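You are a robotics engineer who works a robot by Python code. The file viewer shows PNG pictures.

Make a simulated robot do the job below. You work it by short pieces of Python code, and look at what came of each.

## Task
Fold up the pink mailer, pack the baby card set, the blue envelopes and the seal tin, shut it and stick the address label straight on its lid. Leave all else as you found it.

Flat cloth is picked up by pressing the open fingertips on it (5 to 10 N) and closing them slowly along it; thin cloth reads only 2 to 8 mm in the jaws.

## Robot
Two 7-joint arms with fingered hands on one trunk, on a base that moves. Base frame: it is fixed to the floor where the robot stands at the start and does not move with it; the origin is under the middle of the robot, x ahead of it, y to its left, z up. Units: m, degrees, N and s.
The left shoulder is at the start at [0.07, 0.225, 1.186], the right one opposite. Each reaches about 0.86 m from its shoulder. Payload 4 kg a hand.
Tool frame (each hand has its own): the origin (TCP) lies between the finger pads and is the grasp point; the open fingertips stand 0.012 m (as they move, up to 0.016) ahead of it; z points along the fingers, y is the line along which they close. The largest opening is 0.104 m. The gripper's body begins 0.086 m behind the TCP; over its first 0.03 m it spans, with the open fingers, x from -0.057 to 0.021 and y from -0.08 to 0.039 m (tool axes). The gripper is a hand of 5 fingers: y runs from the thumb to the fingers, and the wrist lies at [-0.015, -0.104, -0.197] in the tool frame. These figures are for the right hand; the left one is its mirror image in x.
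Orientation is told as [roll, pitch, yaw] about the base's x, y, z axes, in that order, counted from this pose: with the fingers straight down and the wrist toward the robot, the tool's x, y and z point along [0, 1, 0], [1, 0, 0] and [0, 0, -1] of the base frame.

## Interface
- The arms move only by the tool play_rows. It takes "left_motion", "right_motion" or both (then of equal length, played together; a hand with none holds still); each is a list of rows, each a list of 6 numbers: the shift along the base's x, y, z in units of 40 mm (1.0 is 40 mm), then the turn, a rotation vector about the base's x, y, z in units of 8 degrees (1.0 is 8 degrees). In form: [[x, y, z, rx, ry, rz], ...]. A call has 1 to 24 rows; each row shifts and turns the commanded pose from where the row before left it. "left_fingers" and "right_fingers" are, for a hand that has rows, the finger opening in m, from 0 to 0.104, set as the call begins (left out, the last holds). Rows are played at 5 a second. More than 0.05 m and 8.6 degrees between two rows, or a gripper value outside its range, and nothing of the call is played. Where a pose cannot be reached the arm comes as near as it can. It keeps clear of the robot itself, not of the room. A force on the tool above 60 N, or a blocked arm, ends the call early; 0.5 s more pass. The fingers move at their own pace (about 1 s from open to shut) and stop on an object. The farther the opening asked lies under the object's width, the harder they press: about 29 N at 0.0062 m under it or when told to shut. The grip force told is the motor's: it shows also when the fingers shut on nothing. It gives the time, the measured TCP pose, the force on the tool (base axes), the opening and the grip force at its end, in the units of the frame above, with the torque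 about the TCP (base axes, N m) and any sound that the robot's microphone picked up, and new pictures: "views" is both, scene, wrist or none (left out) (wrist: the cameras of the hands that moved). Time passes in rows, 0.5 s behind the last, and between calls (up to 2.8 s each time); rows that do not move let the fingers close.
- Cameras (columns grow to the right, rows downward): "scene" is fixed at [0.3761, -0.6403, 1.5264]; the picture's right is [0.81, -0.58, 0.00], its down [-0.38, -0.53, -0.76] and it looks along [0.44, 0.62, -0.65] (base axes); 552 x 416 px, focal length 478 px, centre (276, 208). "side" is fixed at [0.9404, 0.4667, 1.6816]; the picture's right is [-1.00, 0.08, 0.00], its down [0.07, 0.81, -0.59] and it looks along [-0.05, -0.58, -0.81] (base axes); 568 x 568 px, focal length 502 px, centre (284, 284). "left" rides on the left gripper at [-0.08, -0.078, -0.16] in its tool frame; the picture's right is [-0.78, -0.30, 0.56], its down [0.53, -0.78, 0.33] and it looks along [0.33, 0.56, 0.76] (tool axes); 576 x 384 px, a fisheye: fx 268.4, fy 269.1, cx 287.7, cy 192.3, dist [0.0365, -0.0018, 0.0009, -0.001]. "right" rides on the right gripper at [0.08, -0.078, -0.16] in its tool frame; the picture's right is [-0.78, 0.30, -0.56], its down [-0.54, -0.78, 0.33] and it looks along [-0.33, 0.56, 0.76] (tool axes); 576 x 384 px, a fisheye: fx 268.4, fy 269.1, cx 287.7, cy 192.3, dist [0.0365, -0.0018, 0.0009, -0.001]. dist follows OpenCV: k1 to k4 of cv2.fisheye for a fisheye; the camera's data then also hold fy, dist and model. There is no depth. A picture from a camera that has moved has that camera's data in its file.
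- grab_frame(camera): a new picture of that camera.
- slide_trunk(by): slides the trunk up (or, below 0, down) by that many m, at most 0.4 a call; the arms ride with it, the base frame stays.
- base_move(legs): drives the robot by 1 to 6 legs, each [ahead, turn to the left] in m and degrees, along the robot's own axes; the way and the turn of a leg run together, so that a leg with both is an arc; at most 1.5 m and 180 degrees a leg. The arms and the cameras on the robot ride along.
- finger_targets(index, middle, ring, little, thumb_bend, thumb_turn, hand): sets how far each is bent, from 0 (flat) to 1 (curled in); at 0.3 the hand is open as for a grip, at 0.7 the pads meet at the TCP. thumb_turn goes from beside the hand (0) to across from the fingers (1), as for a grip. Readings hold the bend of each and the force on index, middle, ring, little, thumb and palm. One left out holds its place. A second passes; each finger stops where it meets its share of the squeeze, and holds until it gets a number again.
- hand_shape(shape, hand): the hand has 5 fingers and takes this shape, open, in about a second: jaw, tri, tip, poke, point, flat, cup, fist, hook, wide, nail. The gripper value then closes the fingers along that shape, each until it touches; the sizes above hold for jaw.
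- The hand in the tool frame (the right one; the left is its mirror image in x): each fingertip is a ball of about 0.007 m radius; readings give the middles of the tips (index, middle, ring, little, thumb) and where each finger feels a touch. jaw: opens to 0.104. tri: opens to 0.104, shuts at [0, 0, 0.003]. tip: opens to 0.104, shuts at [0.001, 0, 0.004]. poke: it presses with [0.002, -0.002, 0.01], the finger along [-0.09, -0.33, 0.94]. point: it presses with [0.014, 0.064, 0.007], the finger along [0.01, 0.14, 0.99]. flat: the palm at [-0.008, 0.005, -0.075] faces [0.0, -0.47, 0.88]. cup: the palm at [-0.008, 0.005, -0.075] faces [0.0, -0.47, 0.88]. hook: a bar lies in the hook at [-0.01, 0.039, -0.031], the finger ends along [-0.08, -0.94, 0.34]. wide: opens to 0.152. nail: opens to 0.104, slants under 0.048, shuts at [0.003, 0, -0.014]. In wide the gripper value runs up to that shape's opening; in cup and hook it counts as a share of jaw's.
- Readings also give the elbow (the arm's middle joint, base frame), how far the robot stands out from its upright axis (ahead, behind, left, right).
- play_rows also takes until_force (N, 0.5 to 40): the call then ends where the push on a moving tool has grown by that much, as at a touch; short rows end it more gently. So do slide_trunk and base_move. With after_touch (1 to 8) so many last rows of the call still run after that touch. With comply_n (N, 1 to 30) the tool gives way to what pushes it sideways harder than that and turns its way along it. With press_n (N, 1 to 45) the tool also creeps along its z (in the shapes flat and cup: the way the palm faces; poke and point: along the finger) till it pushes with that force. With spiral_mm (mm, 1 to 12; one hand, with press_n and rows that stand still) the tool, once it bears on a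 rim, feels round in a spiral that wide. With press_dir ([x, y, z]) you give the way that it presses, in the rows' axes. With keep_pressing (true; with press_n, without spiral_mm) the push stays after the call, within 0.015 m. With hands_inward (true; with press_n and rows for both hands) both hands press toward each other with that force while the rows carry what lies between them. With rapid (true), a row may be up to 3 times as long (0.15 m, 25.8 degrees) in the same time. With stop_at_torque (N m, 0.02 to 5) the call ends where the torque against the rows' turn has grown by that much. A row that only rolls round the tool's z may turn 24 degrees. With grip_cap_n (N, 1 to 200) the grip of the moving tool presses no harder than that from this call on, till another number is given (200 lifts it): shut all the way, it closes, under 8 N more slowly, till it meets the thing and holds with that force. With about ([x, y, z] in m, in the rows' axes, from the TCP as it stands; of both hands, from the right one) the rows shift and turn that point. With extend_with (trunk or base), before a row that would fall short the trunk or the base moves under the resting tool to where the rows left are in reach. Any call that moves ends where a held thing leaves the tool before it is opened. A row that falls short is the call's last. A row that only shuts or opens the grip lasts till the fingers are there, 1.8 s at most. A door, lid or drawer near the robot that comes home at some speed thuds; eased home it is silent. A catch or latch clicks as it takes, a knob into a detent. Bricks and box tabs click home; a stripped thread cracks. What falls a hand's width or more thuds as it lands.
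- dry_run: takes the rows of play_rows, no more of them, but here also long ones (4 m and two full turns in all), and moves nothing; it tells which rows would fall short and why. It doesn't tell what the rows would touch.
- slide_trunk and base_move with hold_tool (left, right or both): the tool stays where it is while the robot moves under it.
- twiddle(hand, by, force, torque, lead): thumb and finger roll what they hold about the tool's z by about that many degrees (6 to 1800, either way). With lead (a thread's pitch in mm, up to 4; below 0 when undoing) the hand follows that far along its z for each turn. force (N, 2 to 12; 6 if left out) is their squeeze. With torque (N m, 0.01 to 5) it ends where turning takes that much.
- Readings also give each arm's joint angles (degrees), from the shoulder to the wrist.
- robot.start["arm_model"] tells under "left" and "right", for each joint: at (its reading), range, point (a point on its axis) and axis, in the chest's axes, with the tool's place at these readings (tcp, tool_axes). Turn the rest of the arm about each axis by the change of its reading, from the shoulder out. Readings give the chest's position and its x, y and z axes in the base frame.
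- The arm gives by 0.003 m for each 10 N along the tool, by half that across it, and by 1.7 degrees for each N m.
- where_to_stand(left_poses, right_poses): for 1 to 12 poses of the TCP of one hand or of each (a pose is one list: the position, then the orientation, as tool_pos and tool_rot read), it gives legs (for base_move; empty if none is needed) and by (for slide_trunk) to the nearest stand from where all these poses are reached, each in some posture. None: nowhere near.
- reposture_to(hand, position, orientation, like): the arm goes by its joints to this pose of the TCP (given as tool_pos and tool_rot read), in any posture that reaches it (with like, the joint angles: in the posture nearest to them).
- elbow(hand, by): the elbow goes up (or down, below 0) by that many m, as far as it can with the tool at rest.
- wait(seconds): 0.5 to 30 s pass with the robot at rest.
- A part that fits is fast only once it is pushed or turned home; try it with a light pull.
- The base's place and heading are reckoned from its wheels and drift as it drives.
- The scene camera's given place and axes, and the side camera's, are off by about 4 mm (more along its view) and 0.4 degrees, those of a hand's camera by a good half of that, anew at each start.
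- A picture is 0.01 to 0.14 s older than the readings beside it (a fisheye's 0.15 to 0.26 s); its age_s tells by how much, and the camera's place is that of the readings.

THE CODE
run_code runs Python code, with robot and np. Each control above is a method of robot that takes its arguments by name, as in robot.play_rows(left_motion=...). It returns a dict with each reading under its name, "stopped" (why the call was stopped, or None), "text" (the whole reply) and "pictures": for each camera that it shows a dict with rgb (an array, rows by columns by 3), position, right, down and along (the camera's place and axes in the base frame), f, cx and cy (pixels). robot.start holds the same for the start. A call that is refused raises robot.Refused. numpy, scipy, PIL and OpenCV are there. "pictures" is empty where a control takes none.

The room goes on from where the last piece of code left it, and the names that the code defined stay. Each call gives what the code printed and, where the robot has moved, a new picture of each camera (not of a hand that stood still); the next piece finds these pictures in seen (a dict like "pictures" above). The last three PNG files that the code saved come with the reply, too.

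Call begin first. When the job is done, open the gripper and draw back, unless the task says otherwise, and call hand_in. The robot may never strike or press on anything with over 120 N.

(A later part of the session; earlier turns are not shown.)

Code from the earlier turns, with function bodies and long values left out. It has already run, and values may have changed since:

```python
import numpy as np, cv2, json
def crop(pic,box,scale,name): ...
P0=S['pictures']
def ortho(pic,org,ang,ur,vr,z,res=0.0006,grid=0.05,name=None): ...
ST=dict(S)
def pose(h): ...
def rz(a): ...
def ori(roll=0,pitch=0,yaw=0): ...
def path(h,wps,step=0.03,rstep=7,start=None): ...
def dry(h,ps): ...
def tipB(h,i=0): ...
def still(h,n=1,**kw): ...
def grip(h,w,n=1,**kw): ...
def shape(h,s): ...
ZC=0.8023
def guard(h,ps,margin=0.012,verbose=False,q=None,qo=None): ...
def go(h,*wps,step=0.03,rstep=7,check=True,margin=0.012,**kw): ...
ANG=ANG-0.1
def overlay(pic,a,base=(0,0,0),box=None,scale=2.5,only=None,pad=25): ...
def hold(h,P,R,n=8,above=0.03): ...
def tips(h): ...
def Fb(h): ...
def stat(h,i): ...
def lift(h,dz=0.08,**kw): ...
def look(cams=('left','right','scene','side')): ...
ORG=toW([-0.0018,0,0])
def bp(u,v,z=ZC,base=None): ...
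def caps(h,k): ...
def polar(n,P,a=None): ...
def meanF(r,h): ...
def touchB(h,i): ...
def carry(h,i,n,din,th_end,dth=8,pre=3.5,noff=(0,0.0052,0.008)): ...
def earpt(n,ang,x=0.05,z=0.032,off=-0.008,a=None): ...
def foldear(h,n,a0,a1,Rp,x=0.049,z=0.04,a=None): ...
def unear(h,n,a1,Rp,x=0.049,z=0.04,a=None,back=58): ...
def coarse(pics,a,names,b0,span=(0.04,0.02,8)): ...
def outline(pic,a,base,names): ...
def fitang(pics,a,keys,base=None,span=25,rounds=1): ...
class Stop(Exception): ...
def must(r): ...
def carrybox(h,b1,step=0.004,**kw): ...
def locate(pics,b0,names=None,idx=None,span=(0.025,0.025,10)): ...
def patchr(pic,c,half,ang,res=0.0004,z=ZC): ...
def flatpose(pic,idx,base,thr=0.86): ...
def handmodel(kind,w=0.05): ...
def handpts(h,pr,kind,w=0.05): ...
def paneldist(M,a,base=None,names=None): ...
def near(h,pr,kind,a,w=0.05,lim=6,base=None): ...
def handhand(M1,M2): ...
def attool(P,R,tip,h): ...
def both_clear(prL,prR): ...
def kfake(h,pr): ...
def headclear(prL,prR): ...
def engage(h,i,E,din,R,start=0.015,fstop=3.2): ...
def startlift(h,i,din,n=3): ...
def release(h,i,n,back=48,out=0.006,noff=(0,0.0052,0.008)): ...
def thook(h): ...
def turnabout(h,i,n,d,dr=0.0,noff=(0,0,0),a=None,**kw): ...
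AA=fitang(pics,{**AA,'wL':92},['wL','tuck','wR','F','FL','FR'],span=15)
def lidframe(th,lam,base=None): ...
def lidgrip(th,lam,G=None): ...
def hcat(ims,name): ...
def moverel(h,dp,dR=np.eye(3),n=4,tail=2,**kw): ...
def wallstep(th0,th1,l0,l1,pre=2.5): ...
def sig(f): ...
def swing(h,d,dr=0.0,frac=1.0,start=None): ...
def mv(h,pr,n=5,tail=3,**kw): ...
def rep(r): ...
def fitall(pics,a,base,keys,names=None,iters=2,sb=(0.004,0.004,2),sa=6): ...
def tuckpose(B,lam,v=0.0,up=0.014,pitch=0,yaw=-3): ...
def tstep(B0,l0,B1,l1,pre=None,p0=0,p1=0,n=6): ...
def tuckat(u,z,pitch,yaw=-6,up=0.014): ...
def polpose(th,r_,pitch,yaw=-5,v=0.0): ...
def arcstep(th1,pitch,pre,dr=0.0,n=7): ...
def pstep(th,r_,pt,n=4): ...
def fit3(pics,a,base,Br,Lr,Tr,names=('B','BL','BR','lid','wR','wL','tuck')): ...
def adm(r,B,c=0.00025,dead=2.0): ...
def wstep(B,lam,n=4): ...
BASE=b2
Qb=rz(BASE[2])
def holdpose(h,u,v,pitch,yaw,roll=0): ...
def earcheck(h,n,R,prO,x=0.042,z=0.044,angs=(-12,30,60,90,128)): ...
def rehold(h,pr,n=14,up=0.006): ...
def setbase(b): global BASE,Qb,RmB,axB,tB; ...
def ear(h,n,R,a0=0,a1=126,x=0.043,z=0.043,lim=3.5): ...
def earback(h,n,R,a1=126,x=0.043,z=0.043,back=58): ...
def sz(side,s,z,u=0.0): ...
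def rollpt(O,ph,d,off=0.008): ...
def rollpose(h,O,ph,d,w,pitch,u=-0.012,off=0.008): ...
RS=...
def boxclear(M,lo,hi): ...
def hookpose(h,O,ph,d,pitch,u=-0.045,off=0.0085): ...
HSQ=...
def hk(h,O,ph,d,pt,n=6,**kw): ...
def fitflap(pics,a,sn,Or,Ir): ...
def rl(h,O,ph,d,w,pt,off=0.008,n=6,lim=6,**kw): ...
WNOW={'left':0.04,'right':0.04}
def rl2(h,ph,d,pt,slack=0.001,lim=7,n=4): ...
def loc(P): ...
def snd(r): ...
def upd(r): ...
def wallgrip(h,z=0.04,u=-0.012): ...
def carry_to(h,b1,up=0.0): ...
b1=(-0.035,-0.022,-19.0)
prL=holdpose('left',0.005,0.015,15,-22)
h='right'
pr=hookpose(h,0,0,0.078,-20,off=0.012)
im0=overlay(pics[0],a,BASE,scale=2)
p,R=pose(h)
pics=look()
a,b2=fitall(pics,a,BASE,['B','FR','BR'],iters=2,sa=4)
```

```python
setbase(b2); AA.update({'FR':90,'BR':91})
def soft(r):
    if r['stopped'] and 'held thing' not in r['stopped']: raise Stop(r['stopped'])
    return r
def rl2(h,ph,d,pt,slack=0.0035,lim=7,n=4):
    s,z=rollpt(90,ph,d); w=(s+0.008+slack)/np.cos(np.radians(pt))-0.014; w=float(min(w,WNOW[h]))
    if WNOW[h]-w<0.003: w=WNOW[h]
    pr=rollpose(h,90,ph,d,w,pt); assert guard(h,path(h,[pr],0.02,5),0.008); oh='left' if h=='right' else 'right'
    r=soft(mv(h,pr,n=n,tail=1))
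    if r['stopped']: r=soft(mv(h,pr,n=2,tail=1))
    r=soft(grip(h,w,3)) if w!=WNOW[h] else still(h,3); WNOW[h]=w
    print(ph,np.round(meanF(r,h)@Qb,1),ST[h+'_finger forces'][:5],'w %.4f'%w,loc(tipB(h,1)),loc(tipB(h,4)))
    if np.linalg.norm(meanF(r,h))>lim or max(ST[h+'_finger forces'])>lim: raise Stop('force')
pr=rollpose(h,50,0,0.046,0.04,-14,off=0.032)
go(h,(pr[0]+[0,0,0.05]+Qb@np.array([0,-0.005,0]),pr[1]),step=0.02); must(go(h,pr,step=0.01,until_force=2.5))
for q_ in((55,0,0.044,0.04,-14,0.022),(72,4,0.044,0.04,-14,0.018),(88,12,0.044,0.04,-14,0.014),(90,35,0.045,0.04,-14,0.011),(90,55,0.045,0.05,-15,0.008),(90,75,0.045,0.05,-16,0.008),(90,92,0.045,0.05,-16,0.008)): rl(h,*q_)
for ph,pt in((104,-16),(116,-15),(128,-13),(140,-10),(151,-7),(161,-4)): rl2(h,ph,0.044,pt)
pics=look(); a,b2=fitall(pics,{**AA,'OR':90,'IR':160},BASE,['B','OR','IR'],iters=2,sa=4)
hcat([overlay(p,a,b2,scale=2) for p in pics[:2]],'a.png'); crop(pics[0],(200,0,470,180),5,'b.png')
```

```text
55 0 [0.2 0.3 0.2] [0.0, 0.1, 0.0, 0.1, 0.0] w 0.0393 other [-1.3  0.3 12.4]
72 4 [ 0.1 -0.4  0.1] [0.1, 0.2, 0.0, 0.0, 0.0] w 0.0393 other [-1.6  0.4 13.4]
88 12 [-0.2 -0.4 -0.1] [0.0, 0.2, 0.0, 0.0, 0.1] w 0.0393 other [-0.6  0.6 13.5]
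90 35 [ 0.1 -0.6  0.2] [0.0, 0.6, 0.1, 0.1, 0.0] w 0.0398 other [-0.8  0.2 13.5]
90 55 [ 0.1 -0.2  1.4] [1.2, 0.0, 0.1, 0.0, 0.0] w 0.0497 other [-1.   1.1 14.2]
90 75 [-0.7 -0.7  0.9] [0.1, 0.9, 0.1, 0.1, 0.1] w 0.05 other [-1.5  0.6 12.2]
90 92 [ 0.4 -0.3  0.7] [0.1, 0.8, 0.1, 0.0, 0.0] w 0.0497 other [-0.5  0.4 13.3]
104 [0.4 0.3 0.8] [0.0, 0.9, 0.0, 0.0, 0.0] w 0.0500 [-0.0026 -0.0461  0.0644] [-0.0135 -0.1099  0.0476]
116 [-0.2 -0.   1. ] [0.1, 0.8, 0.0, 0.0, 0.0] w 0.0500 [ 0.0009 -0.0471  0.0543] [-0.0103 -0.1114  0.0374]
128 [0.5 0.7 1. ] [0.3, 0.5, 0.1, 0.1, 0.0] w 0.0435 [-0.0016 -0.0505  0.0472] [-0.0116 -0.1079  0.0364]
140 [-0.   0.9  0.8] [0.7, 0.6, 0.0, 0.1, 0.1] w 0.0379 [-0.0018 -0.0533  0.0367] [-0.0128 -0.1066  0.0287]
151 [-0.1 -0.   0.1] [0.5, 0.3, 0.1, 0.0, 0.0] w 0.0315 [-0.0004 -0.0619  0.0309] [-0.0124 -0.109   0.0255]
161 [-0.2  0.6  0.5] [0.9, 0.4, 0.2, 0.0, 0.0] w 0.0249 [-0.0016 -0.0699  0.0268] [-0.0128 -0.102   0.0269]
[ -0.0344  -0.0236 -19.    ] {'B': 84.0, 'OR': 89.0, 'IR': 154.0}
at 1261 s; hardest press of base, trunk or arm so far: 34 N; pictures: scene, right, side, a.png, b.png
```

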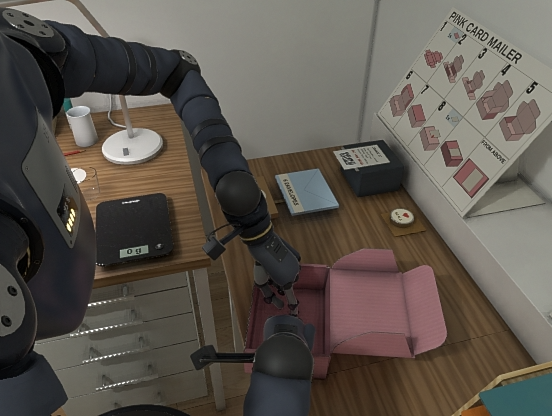

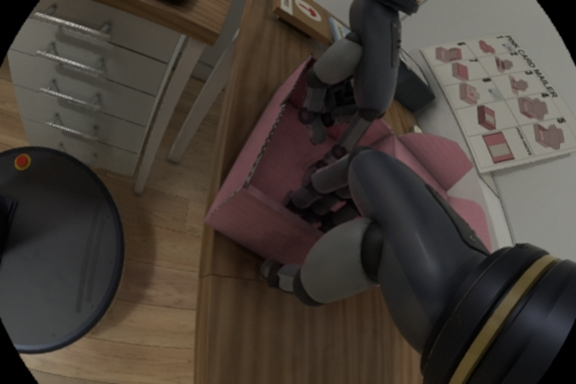

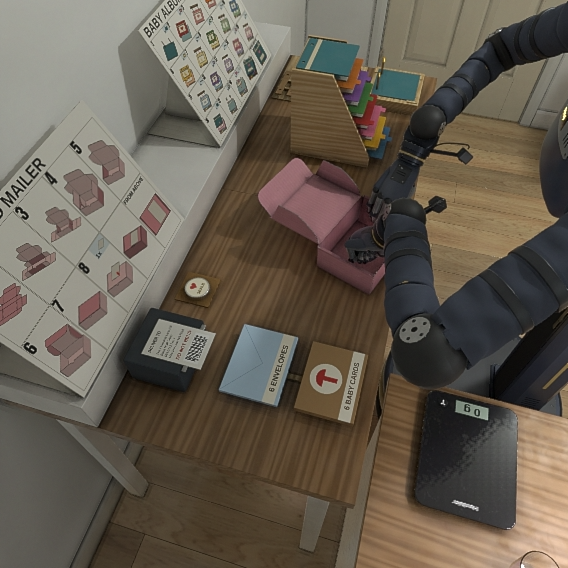

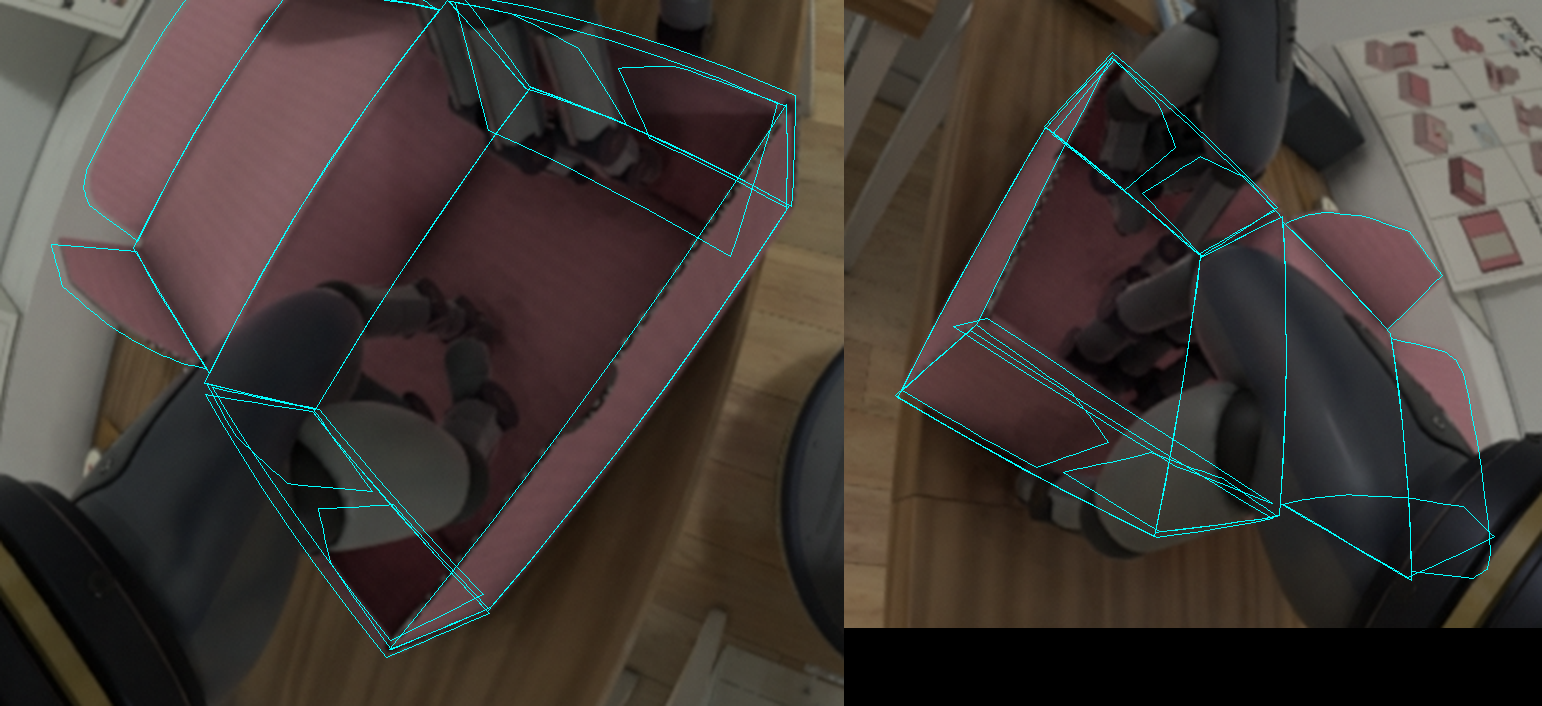

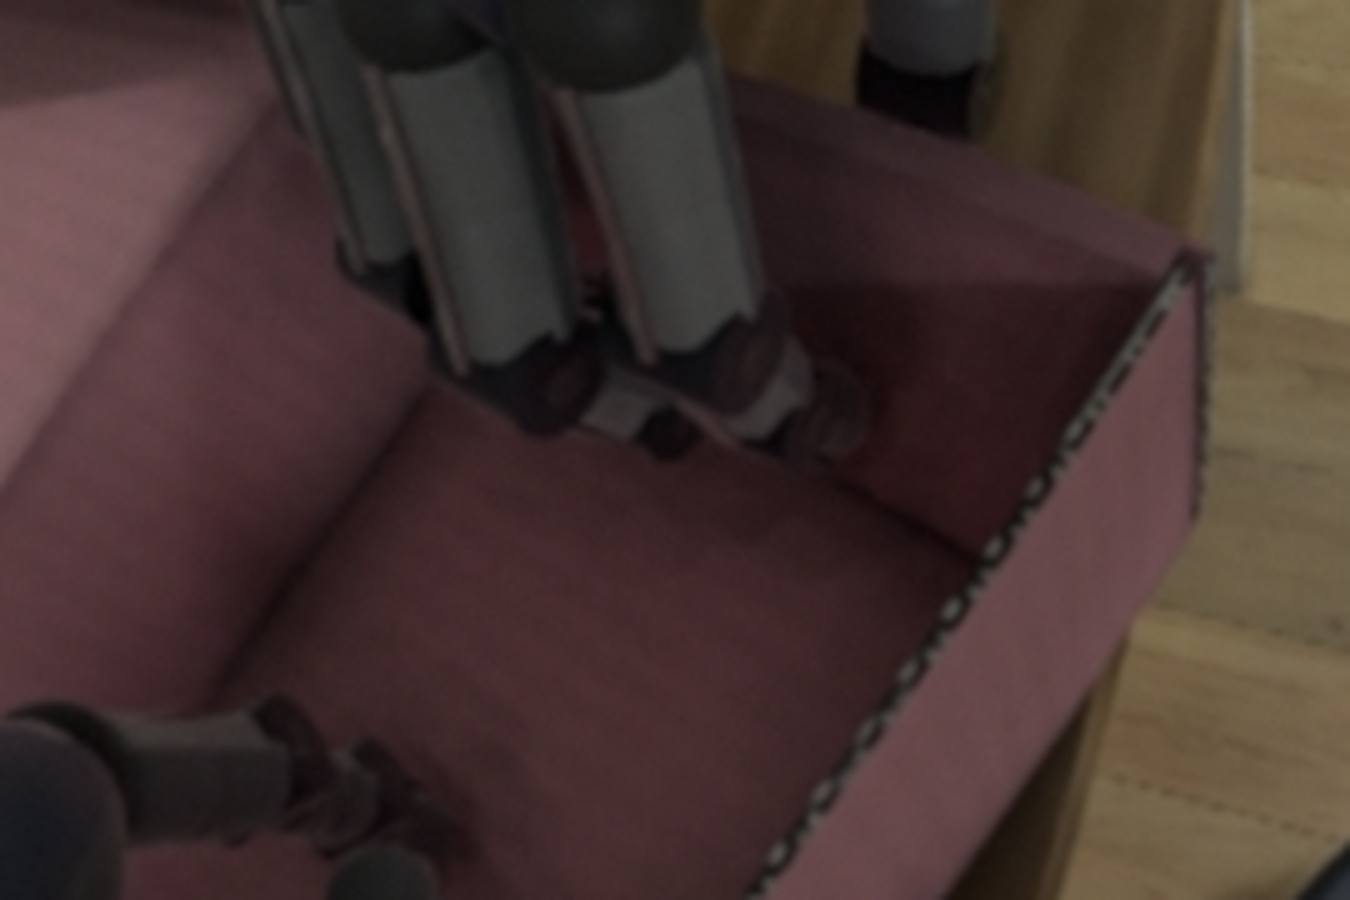

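```python
def tw(h):
    t=ST.get(h+'_touch'); 
    try: return round(1000*(np.mean([x[1] for x in t[:2] if isinstance(x,list)])-t[4][1]),1)
    except Exception: return None
for vv,zz,w,pt in((0.0888,0.026,0.017,-2),(0.0905,0.024,0.011,0)):
    R=rz(BASE[2]+90)@ori(0,pt,0); r=soft(mv(h,(bp(-0.012,-vv,ZC-0.001+zz),R),n=2,tail=1))
    r=grip(h,w,4,grip_cap_n=12); print(w,tw(h),ST[h+'_finger forces'][:5],np.round(meanF(r,h)@Qb,1),loc(tipB(h,1)),loc(tipB(h,4)))
for cap in(15,19,23):
    F=meanF(r,h)@Qb; r=soft(moverel(h,Qb@np.array([0,np.clip(F[1]*0.0004,-0.0015,0.0015)-0.0006,0]),n=1,tail=1))
    r=grip(h,0.0,8,grip_cap_n=cap); print(cap,tw(h),ST[h+'_finger forces'][:5],np.round(meanF(r,h)@Qb,1),loc(tipB(h,1)),loc(tipB(h,4)))
    if 'heard' in r: break
pics=look(); crop(pics[0],(200,0,470,180),5,'b.png')
```

```text
STOPPED: stopped in row 1 (right hand): the held thing left the tool; the commanded pose is now the measured one
0.017 17.2 [5.1, 2.4, 1.7, 0.0, 6.7] [0.1 2.2 0.2] [-0.0016 -0.0712  0.0258] [-0.013  -0.0987  0.0262]
0.011 16.8 [7.1, 3.6, 1.5, 0.0, 7.9] [-1.   3.4  7.2] [-0.0014 -0.0712  0.0247] [-0.0138 -0.0991  0.026 ]
15 16.6 [8.9, 4.4, 2.0, 0.0, 11.1] [0.5 2.8 8.2] [-0.0015 -0.0712  0.0246] [-0.0133 -0.0989  0.0263]
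19 14.8 [9.0, 4.8, 1.4, 0.0, 14.5] [0.4 0.7 6.6] [-0.0008 -0.0749  0.0253] [-0.0118 -0.1002  0.0276]
23 7.6 [8.8, 3.4, 1.4, 0.1, 18.7] [-0.5 -3.3  6.5] [ 0.0001 -0.0801  0.0252] [-0.0126 -0.0973  0.028 ]
at 1273 s; hardest press of base, trunk or arm so far: 34 N; pictures: scene, right, left, side, b.png
```

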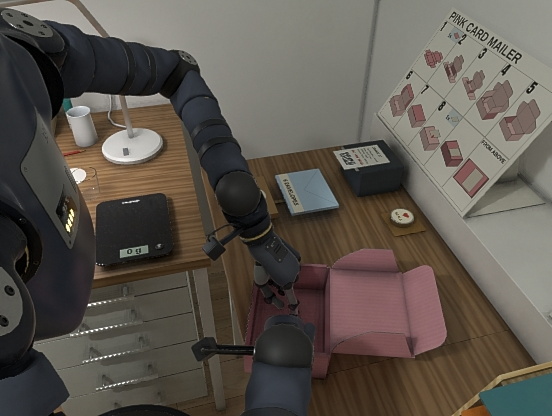

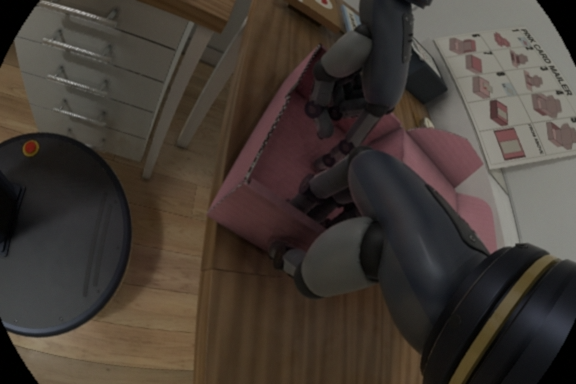

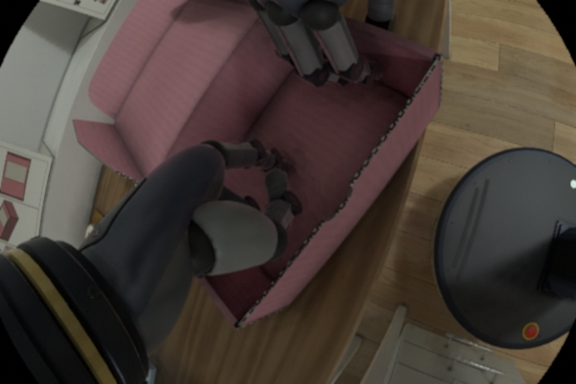

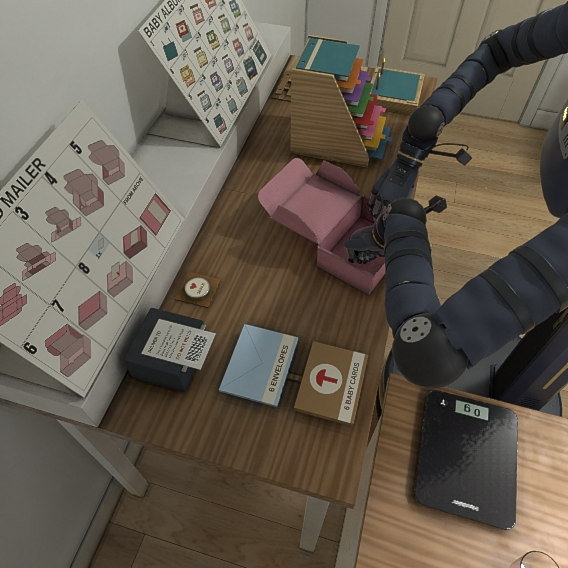

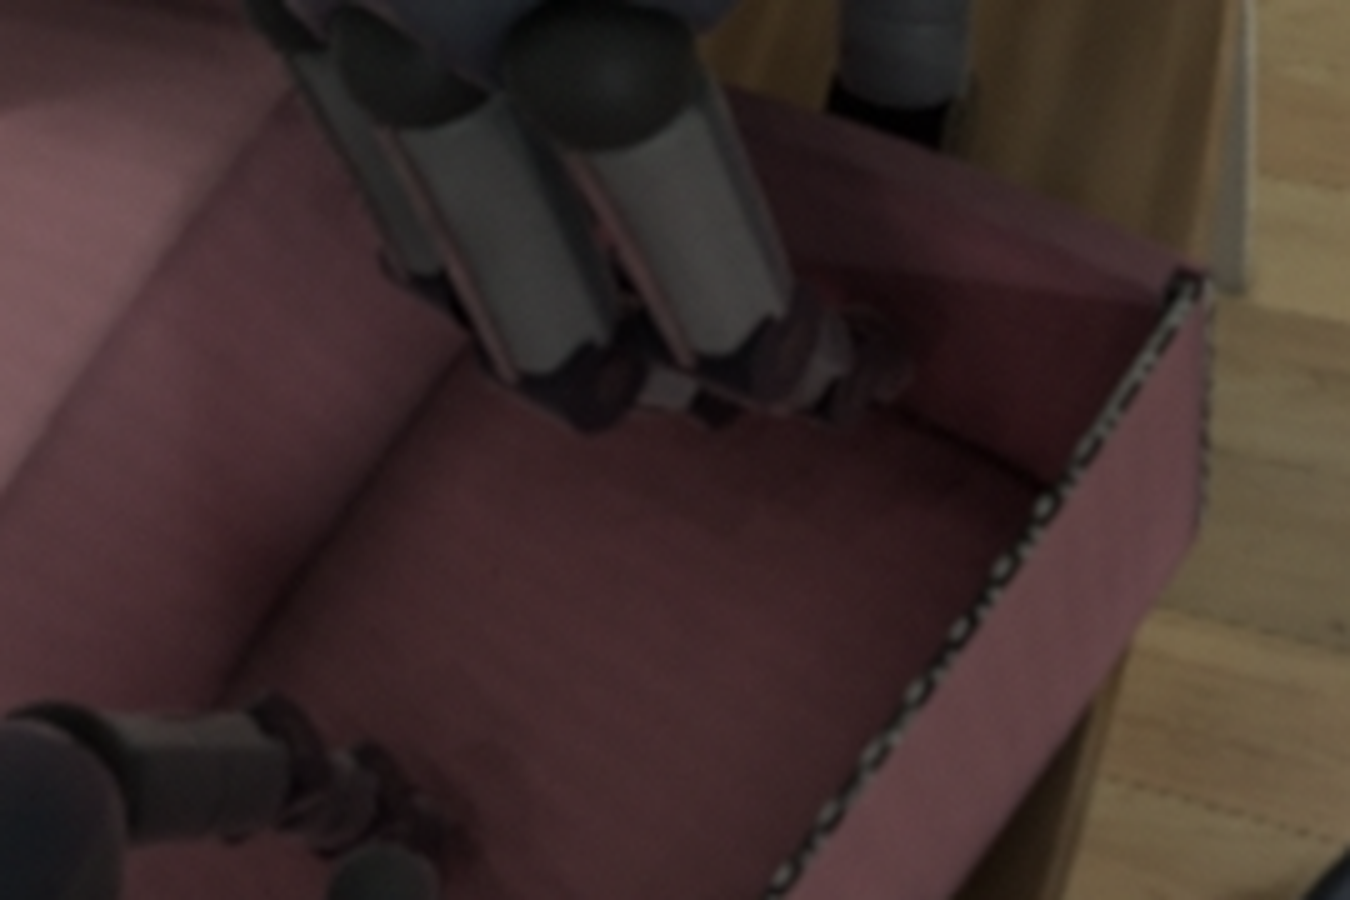

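```python
r=soft(moverel(h,Qb@np.array([0,-0.0012,0.0018]),n=1,tail=2)); print(tw(h),np.round(meanF(r,h)@Qb,1))
r=grip(h,0.0,8,grip_cap_n=200); print(tw(h),ST[h+'_finger forces'][:5],np.round(meanF(r,h)@Qb,1),loc(tipB(h,1)),loc(tipB(h,4)))
for w in(0.012,0.018):
    r=grip(h,w,5); print(w,ST[h+'_finger forces'][:5],np.round(meanF(r,h)@Qb,1),loc(tipB(h,1)),loc(tipB(h,4)))
pics=look(); crop(pics[0],(200,0,470,180),5,'b.png')
```

```text
6.1 [ 0.8 -2.6  2.7]
6.3 [12.7, 5.4, 1.9, 2.1, 24.1] [-0.4 -2.4  2.5] [-0.0012 -0.0819  0.0237] [-0.0134 -0.0964  0.025 ]
>> heard: click, click, click, click
SOUND heard click, click, click, click
0.012 [0.0, 0.0, 0.5, 0.0, 0.4] [-0.3 -1.1  1.1] [-0.0014 -0.0798  0.024 ] [-0.0124 -0.1021  0.0252]
0.018 [0.0, 0.0, 0.0, 0.1, 0.0] [-0.1 -0.2  0. ] [-0.0021 -0.0752  0.0245] [-0.0128 -0.1082  0.0244]
at 1279 s; hardest press of base, trunk or arm so far: 34 N; pictures: scene, right, left, side, b.png
```

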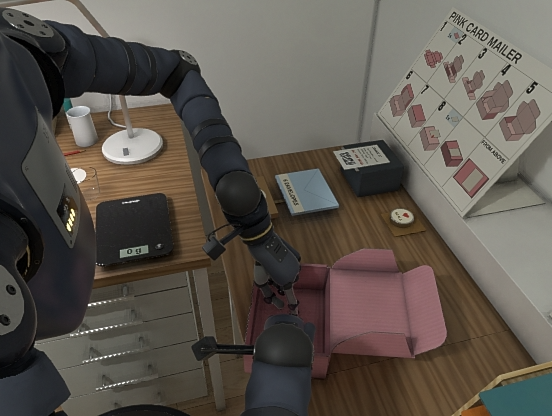

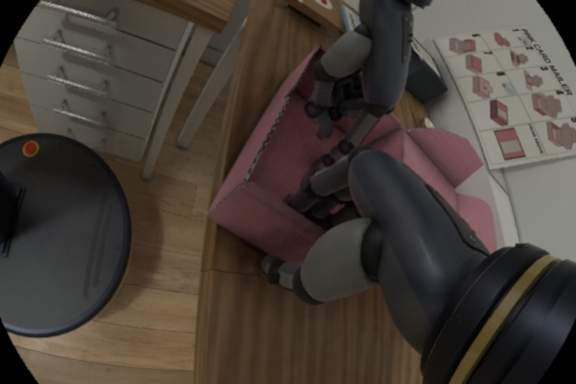

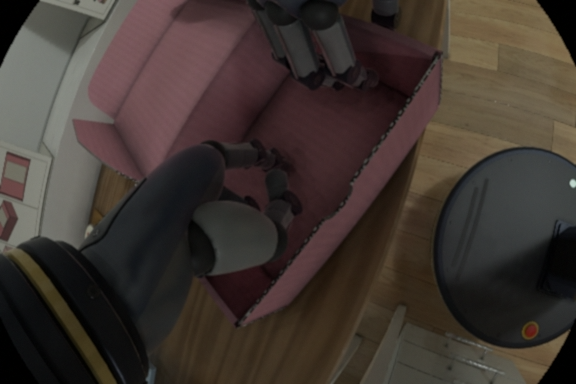

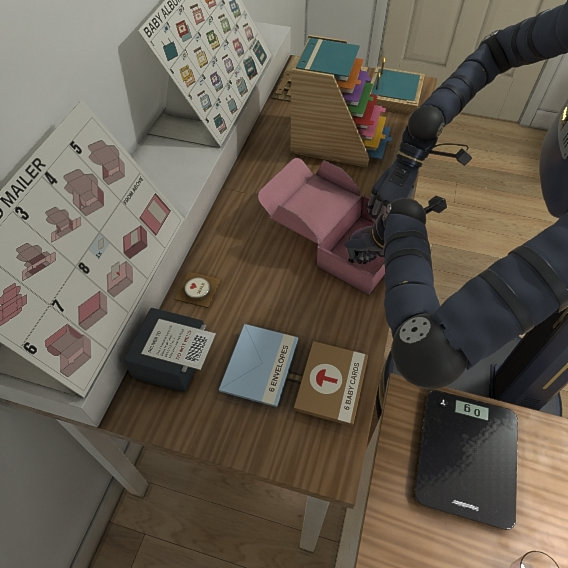

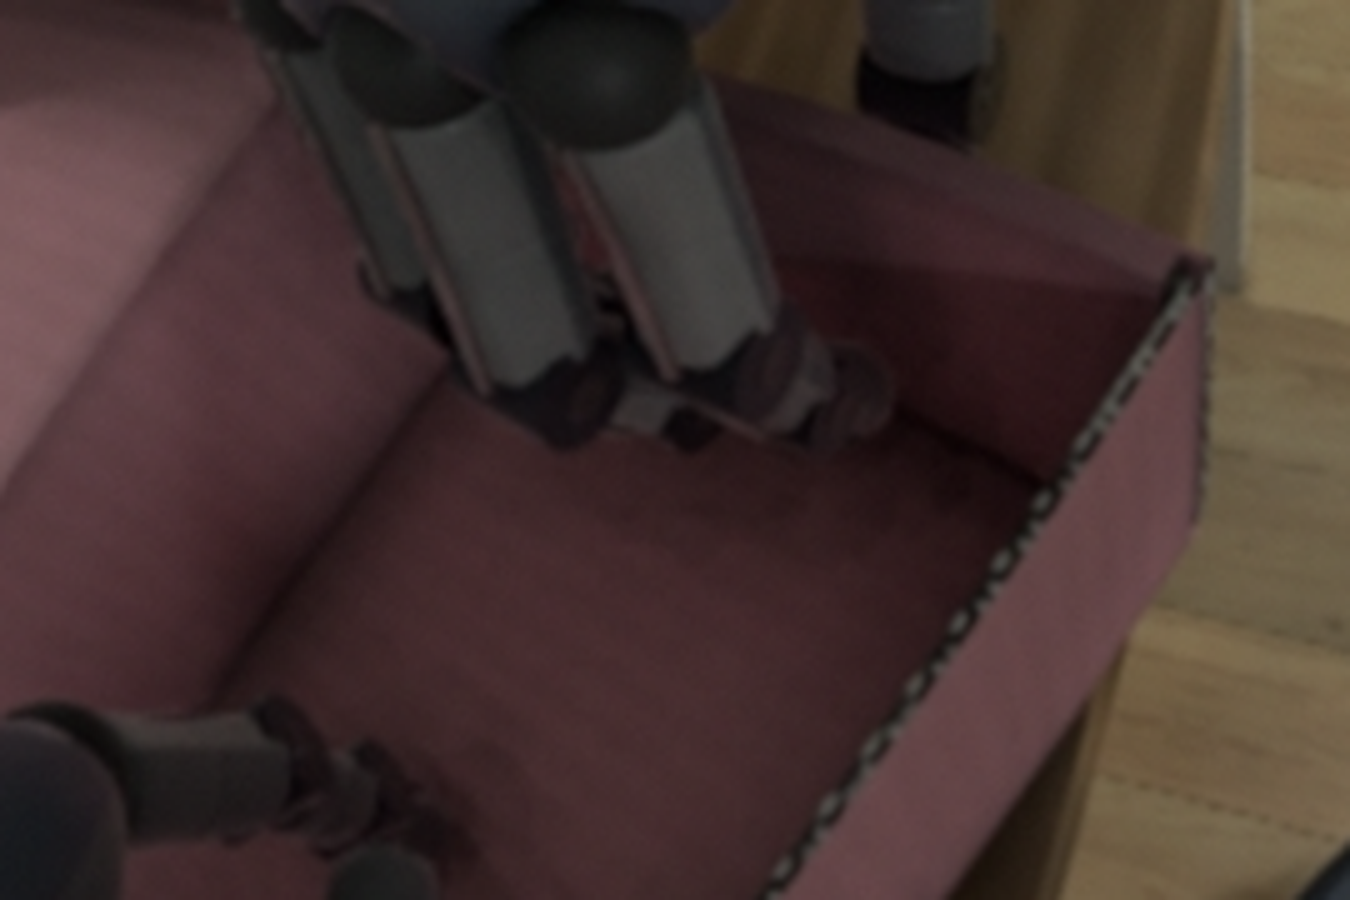

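```python
AA.update({'OR':90,'IR':180,'FR':90,'BR':90}); setbase((BASE[0],BASE[1]+0.002,BASE[2]))
lift('left',0.11); go('left',(np.array([-0.02,0.2,0.99]),ori(0,0,-60)),step=0.025)
pr=wallgrip('right'); grip('right',0.024,2); soft(mv('right',(pr[0],rz(6)@pr[1]),n=4))
r=grip('right',0.0,8,grip_cap_n=12); print(tw('right'),ST['right_finger forces'],Fb('right'))
b1=(-0.015,0.02,0.0); r=carry_to('right',b1)
pics=look(); a,b2=fitall(pics,AA,b1,['B','lid','F'],iters=4,sb=(0.005,0.005,3),sa=5)
hcat([overlay(p,a,b2,scale=2) for p in pics[:2]],'a.png')
```

```text
5.8 [8.3, 1.5, 2.9, 0.2, 12.6, 0.1] [ 0.4 -0.1  1.8]
[-0.01    0.0162 -3.    ] {'B': 84.0, 'lid': -82.0, 'F': 89.0}
at 1293 s; hardest press of base, trunk or arm so far: 34 N; pictures: scene, right, left, side, a.png
```

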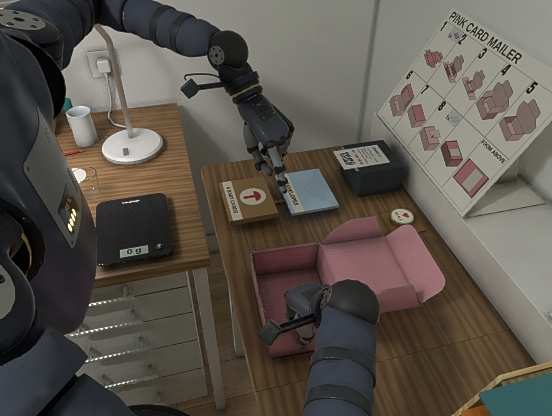

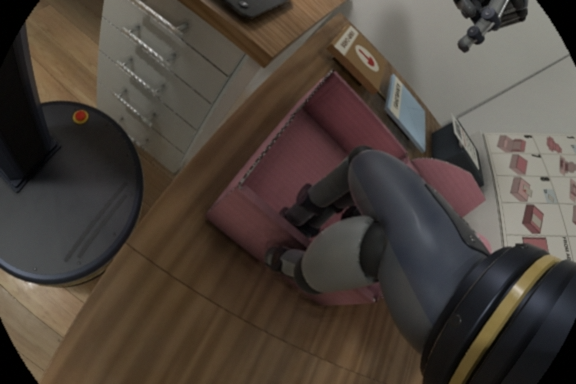

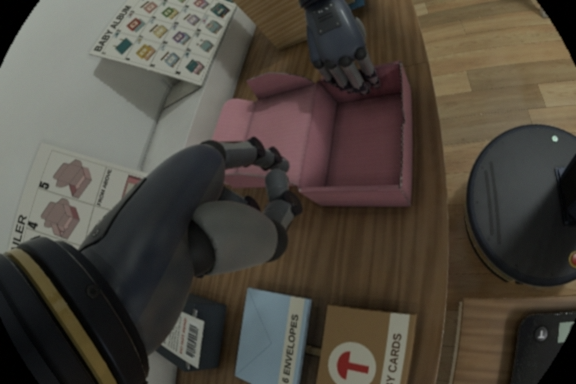

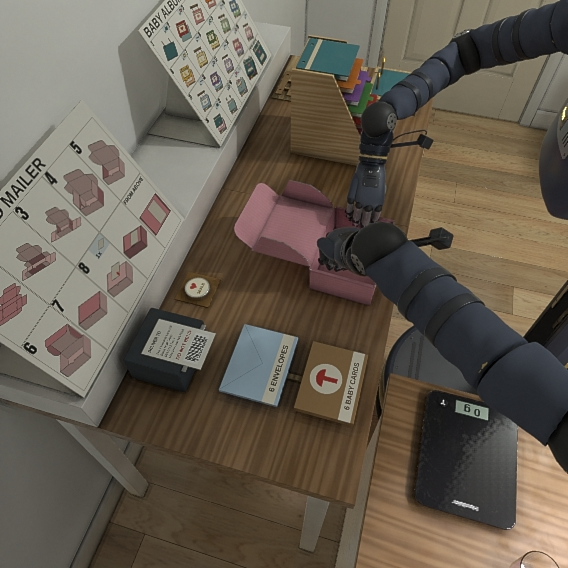

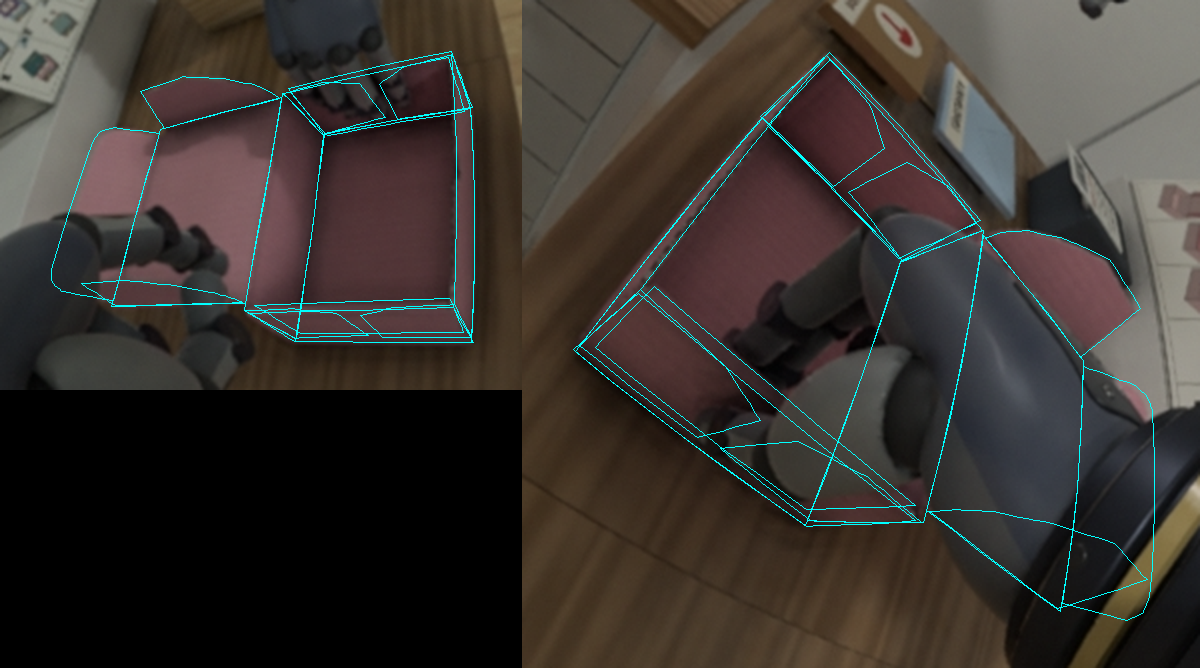

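```python
setbase(b2); b1=(-0.015,0.02,0.0); r=carry_to('right',b1)
grip('right',0.026,6); p,R=pose('right'); must(go('right',(p+[0,0,0.07],None),step=0.008,until_force=3))
go('right',(np.array([-0.06,-0.12,0.99]),ori(0,0,55)),step=0.025)
go('left',(np.array([0.0,0.3,0.96]),ori(0,0,-90)),step=0.025)
shape('left','wide'); grip('left',0.152,6,grip_cap_n=200); tips('left'); print(ST['left_gripper_width'])
pics=look(); PK1=pics; a,b2=fitall(pics,AA,b1,['B','lid','F'],iters=3,sb=(0.005,0.005,3),sa=5); setbase(b2); AA.update(a)
ims=[ortho(p,ORG,ANG,(-0.12,0.34),(0.12,0.44),0.828,res=0.0006) for p in (pics[0],pics[3],pics[2])]; hcat(ims,'a.png')
```

```text
left [0.14, 0.16, 0.13, 0.01, 0.0, 1.0] [[-6, 83, -14], [12, 83, -13], [26, 84, -17], [44, 76, -36], [0, -84, -16]]
0.151
[-0.015   0.0194  0.    ] {'B': 84.0, 'lid': -82.0, 'F': 89.0}
at 1306 s; hardest press of base, trunk or arm so far: 34 N; pictures: scene, right, left, side, a.png
```

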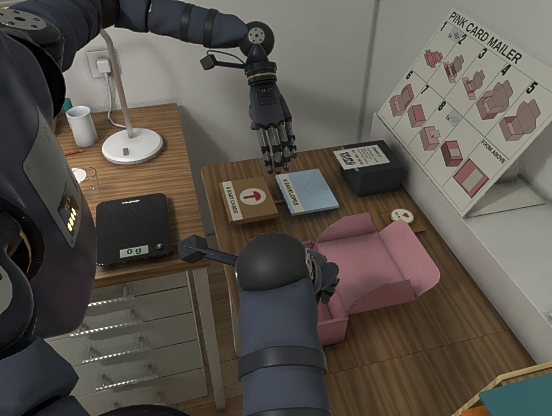

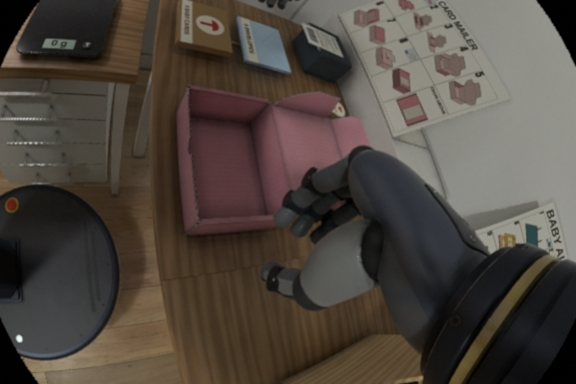

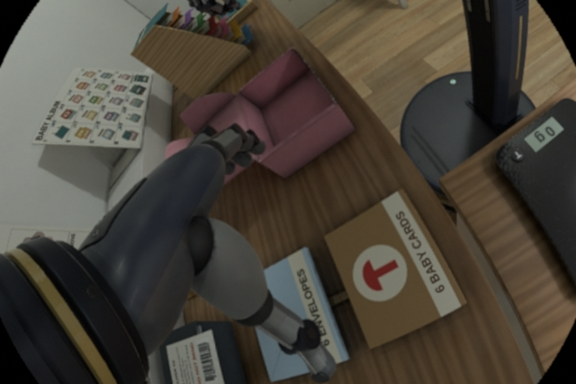

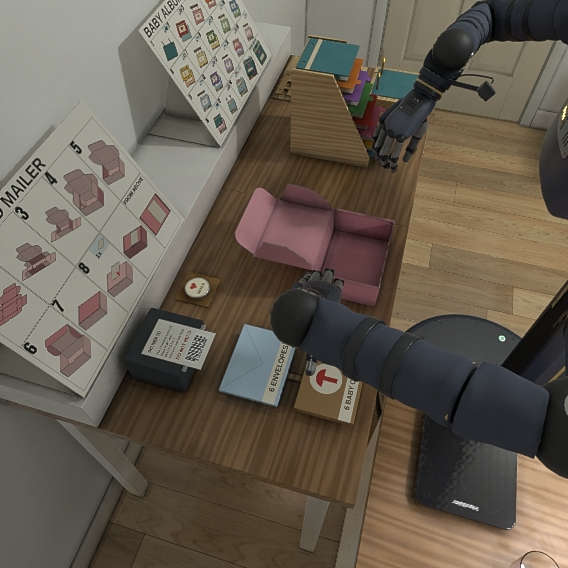

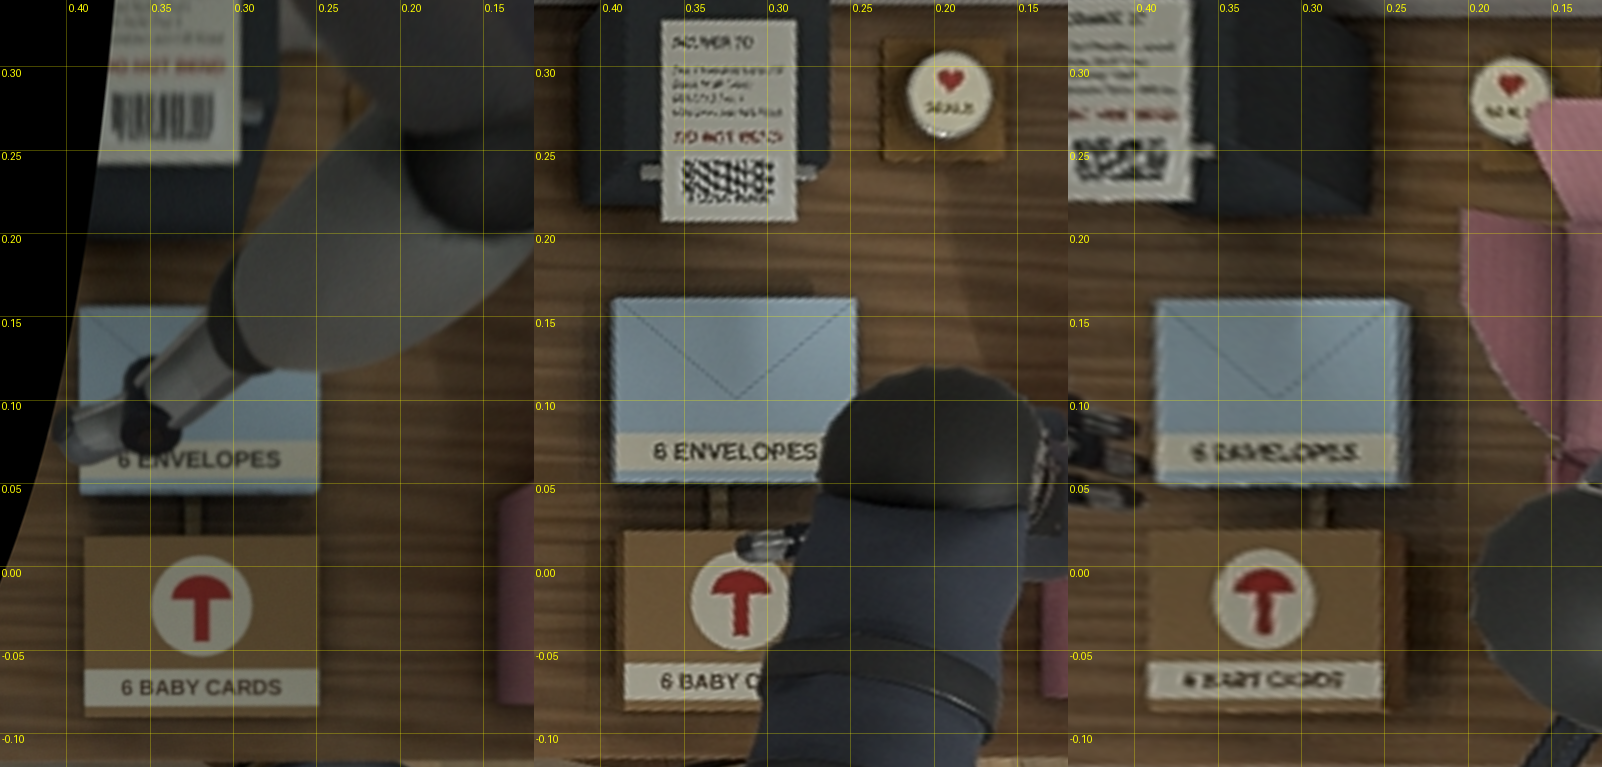

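```python
grip('left',0.142,4); tips('left')
# low view from the box side with the right camera, top view with the left
go('left',(np.array([0.09,0.27,0.99]),ori(0,0,-90)),step=0.025)
prr=(np.array([0.03,0.08,0.95]),rz(75)@ori(0,-25,0)); ps=path('right',[prr],0.025,6); print(guard('right',ps,verbose=True),dry('right',ps)[:120])
print(near('right',prr,'jaw',AA,w=0.026,lim=30))
pics=look(); PK2=pics
crop(pics[0],(200,100,576,384),3.5,'a.png'); crop(P0['scene'] if 'scene' in P0 else pics[2],(200,130,430,250),6,'b.png')
```

```text
left [0.18, 0.19, 0.17, 0.08, 0.0, 1.0] [[-6, 78, -10], [11, 79, -8], [27, 80, -14], [44, 72, -31], [0, -78, -10]]
clearance 0.133 ('fore', 'rack', 9) of 10 err 0.0000 q [ 48  22 -70 101  60 -36  -9] elb [-0.12 -0.38  1.05]
True every row is in reach
right fingertips at the last pose, as now bent (base frame): [[0.793, -0.154, 0.955], [0.807, -0.1
{}
at 1309 s; hardest press of base, trunk or arm so far: 34 N; pictures: scene, left, side, a.png, b.png
```

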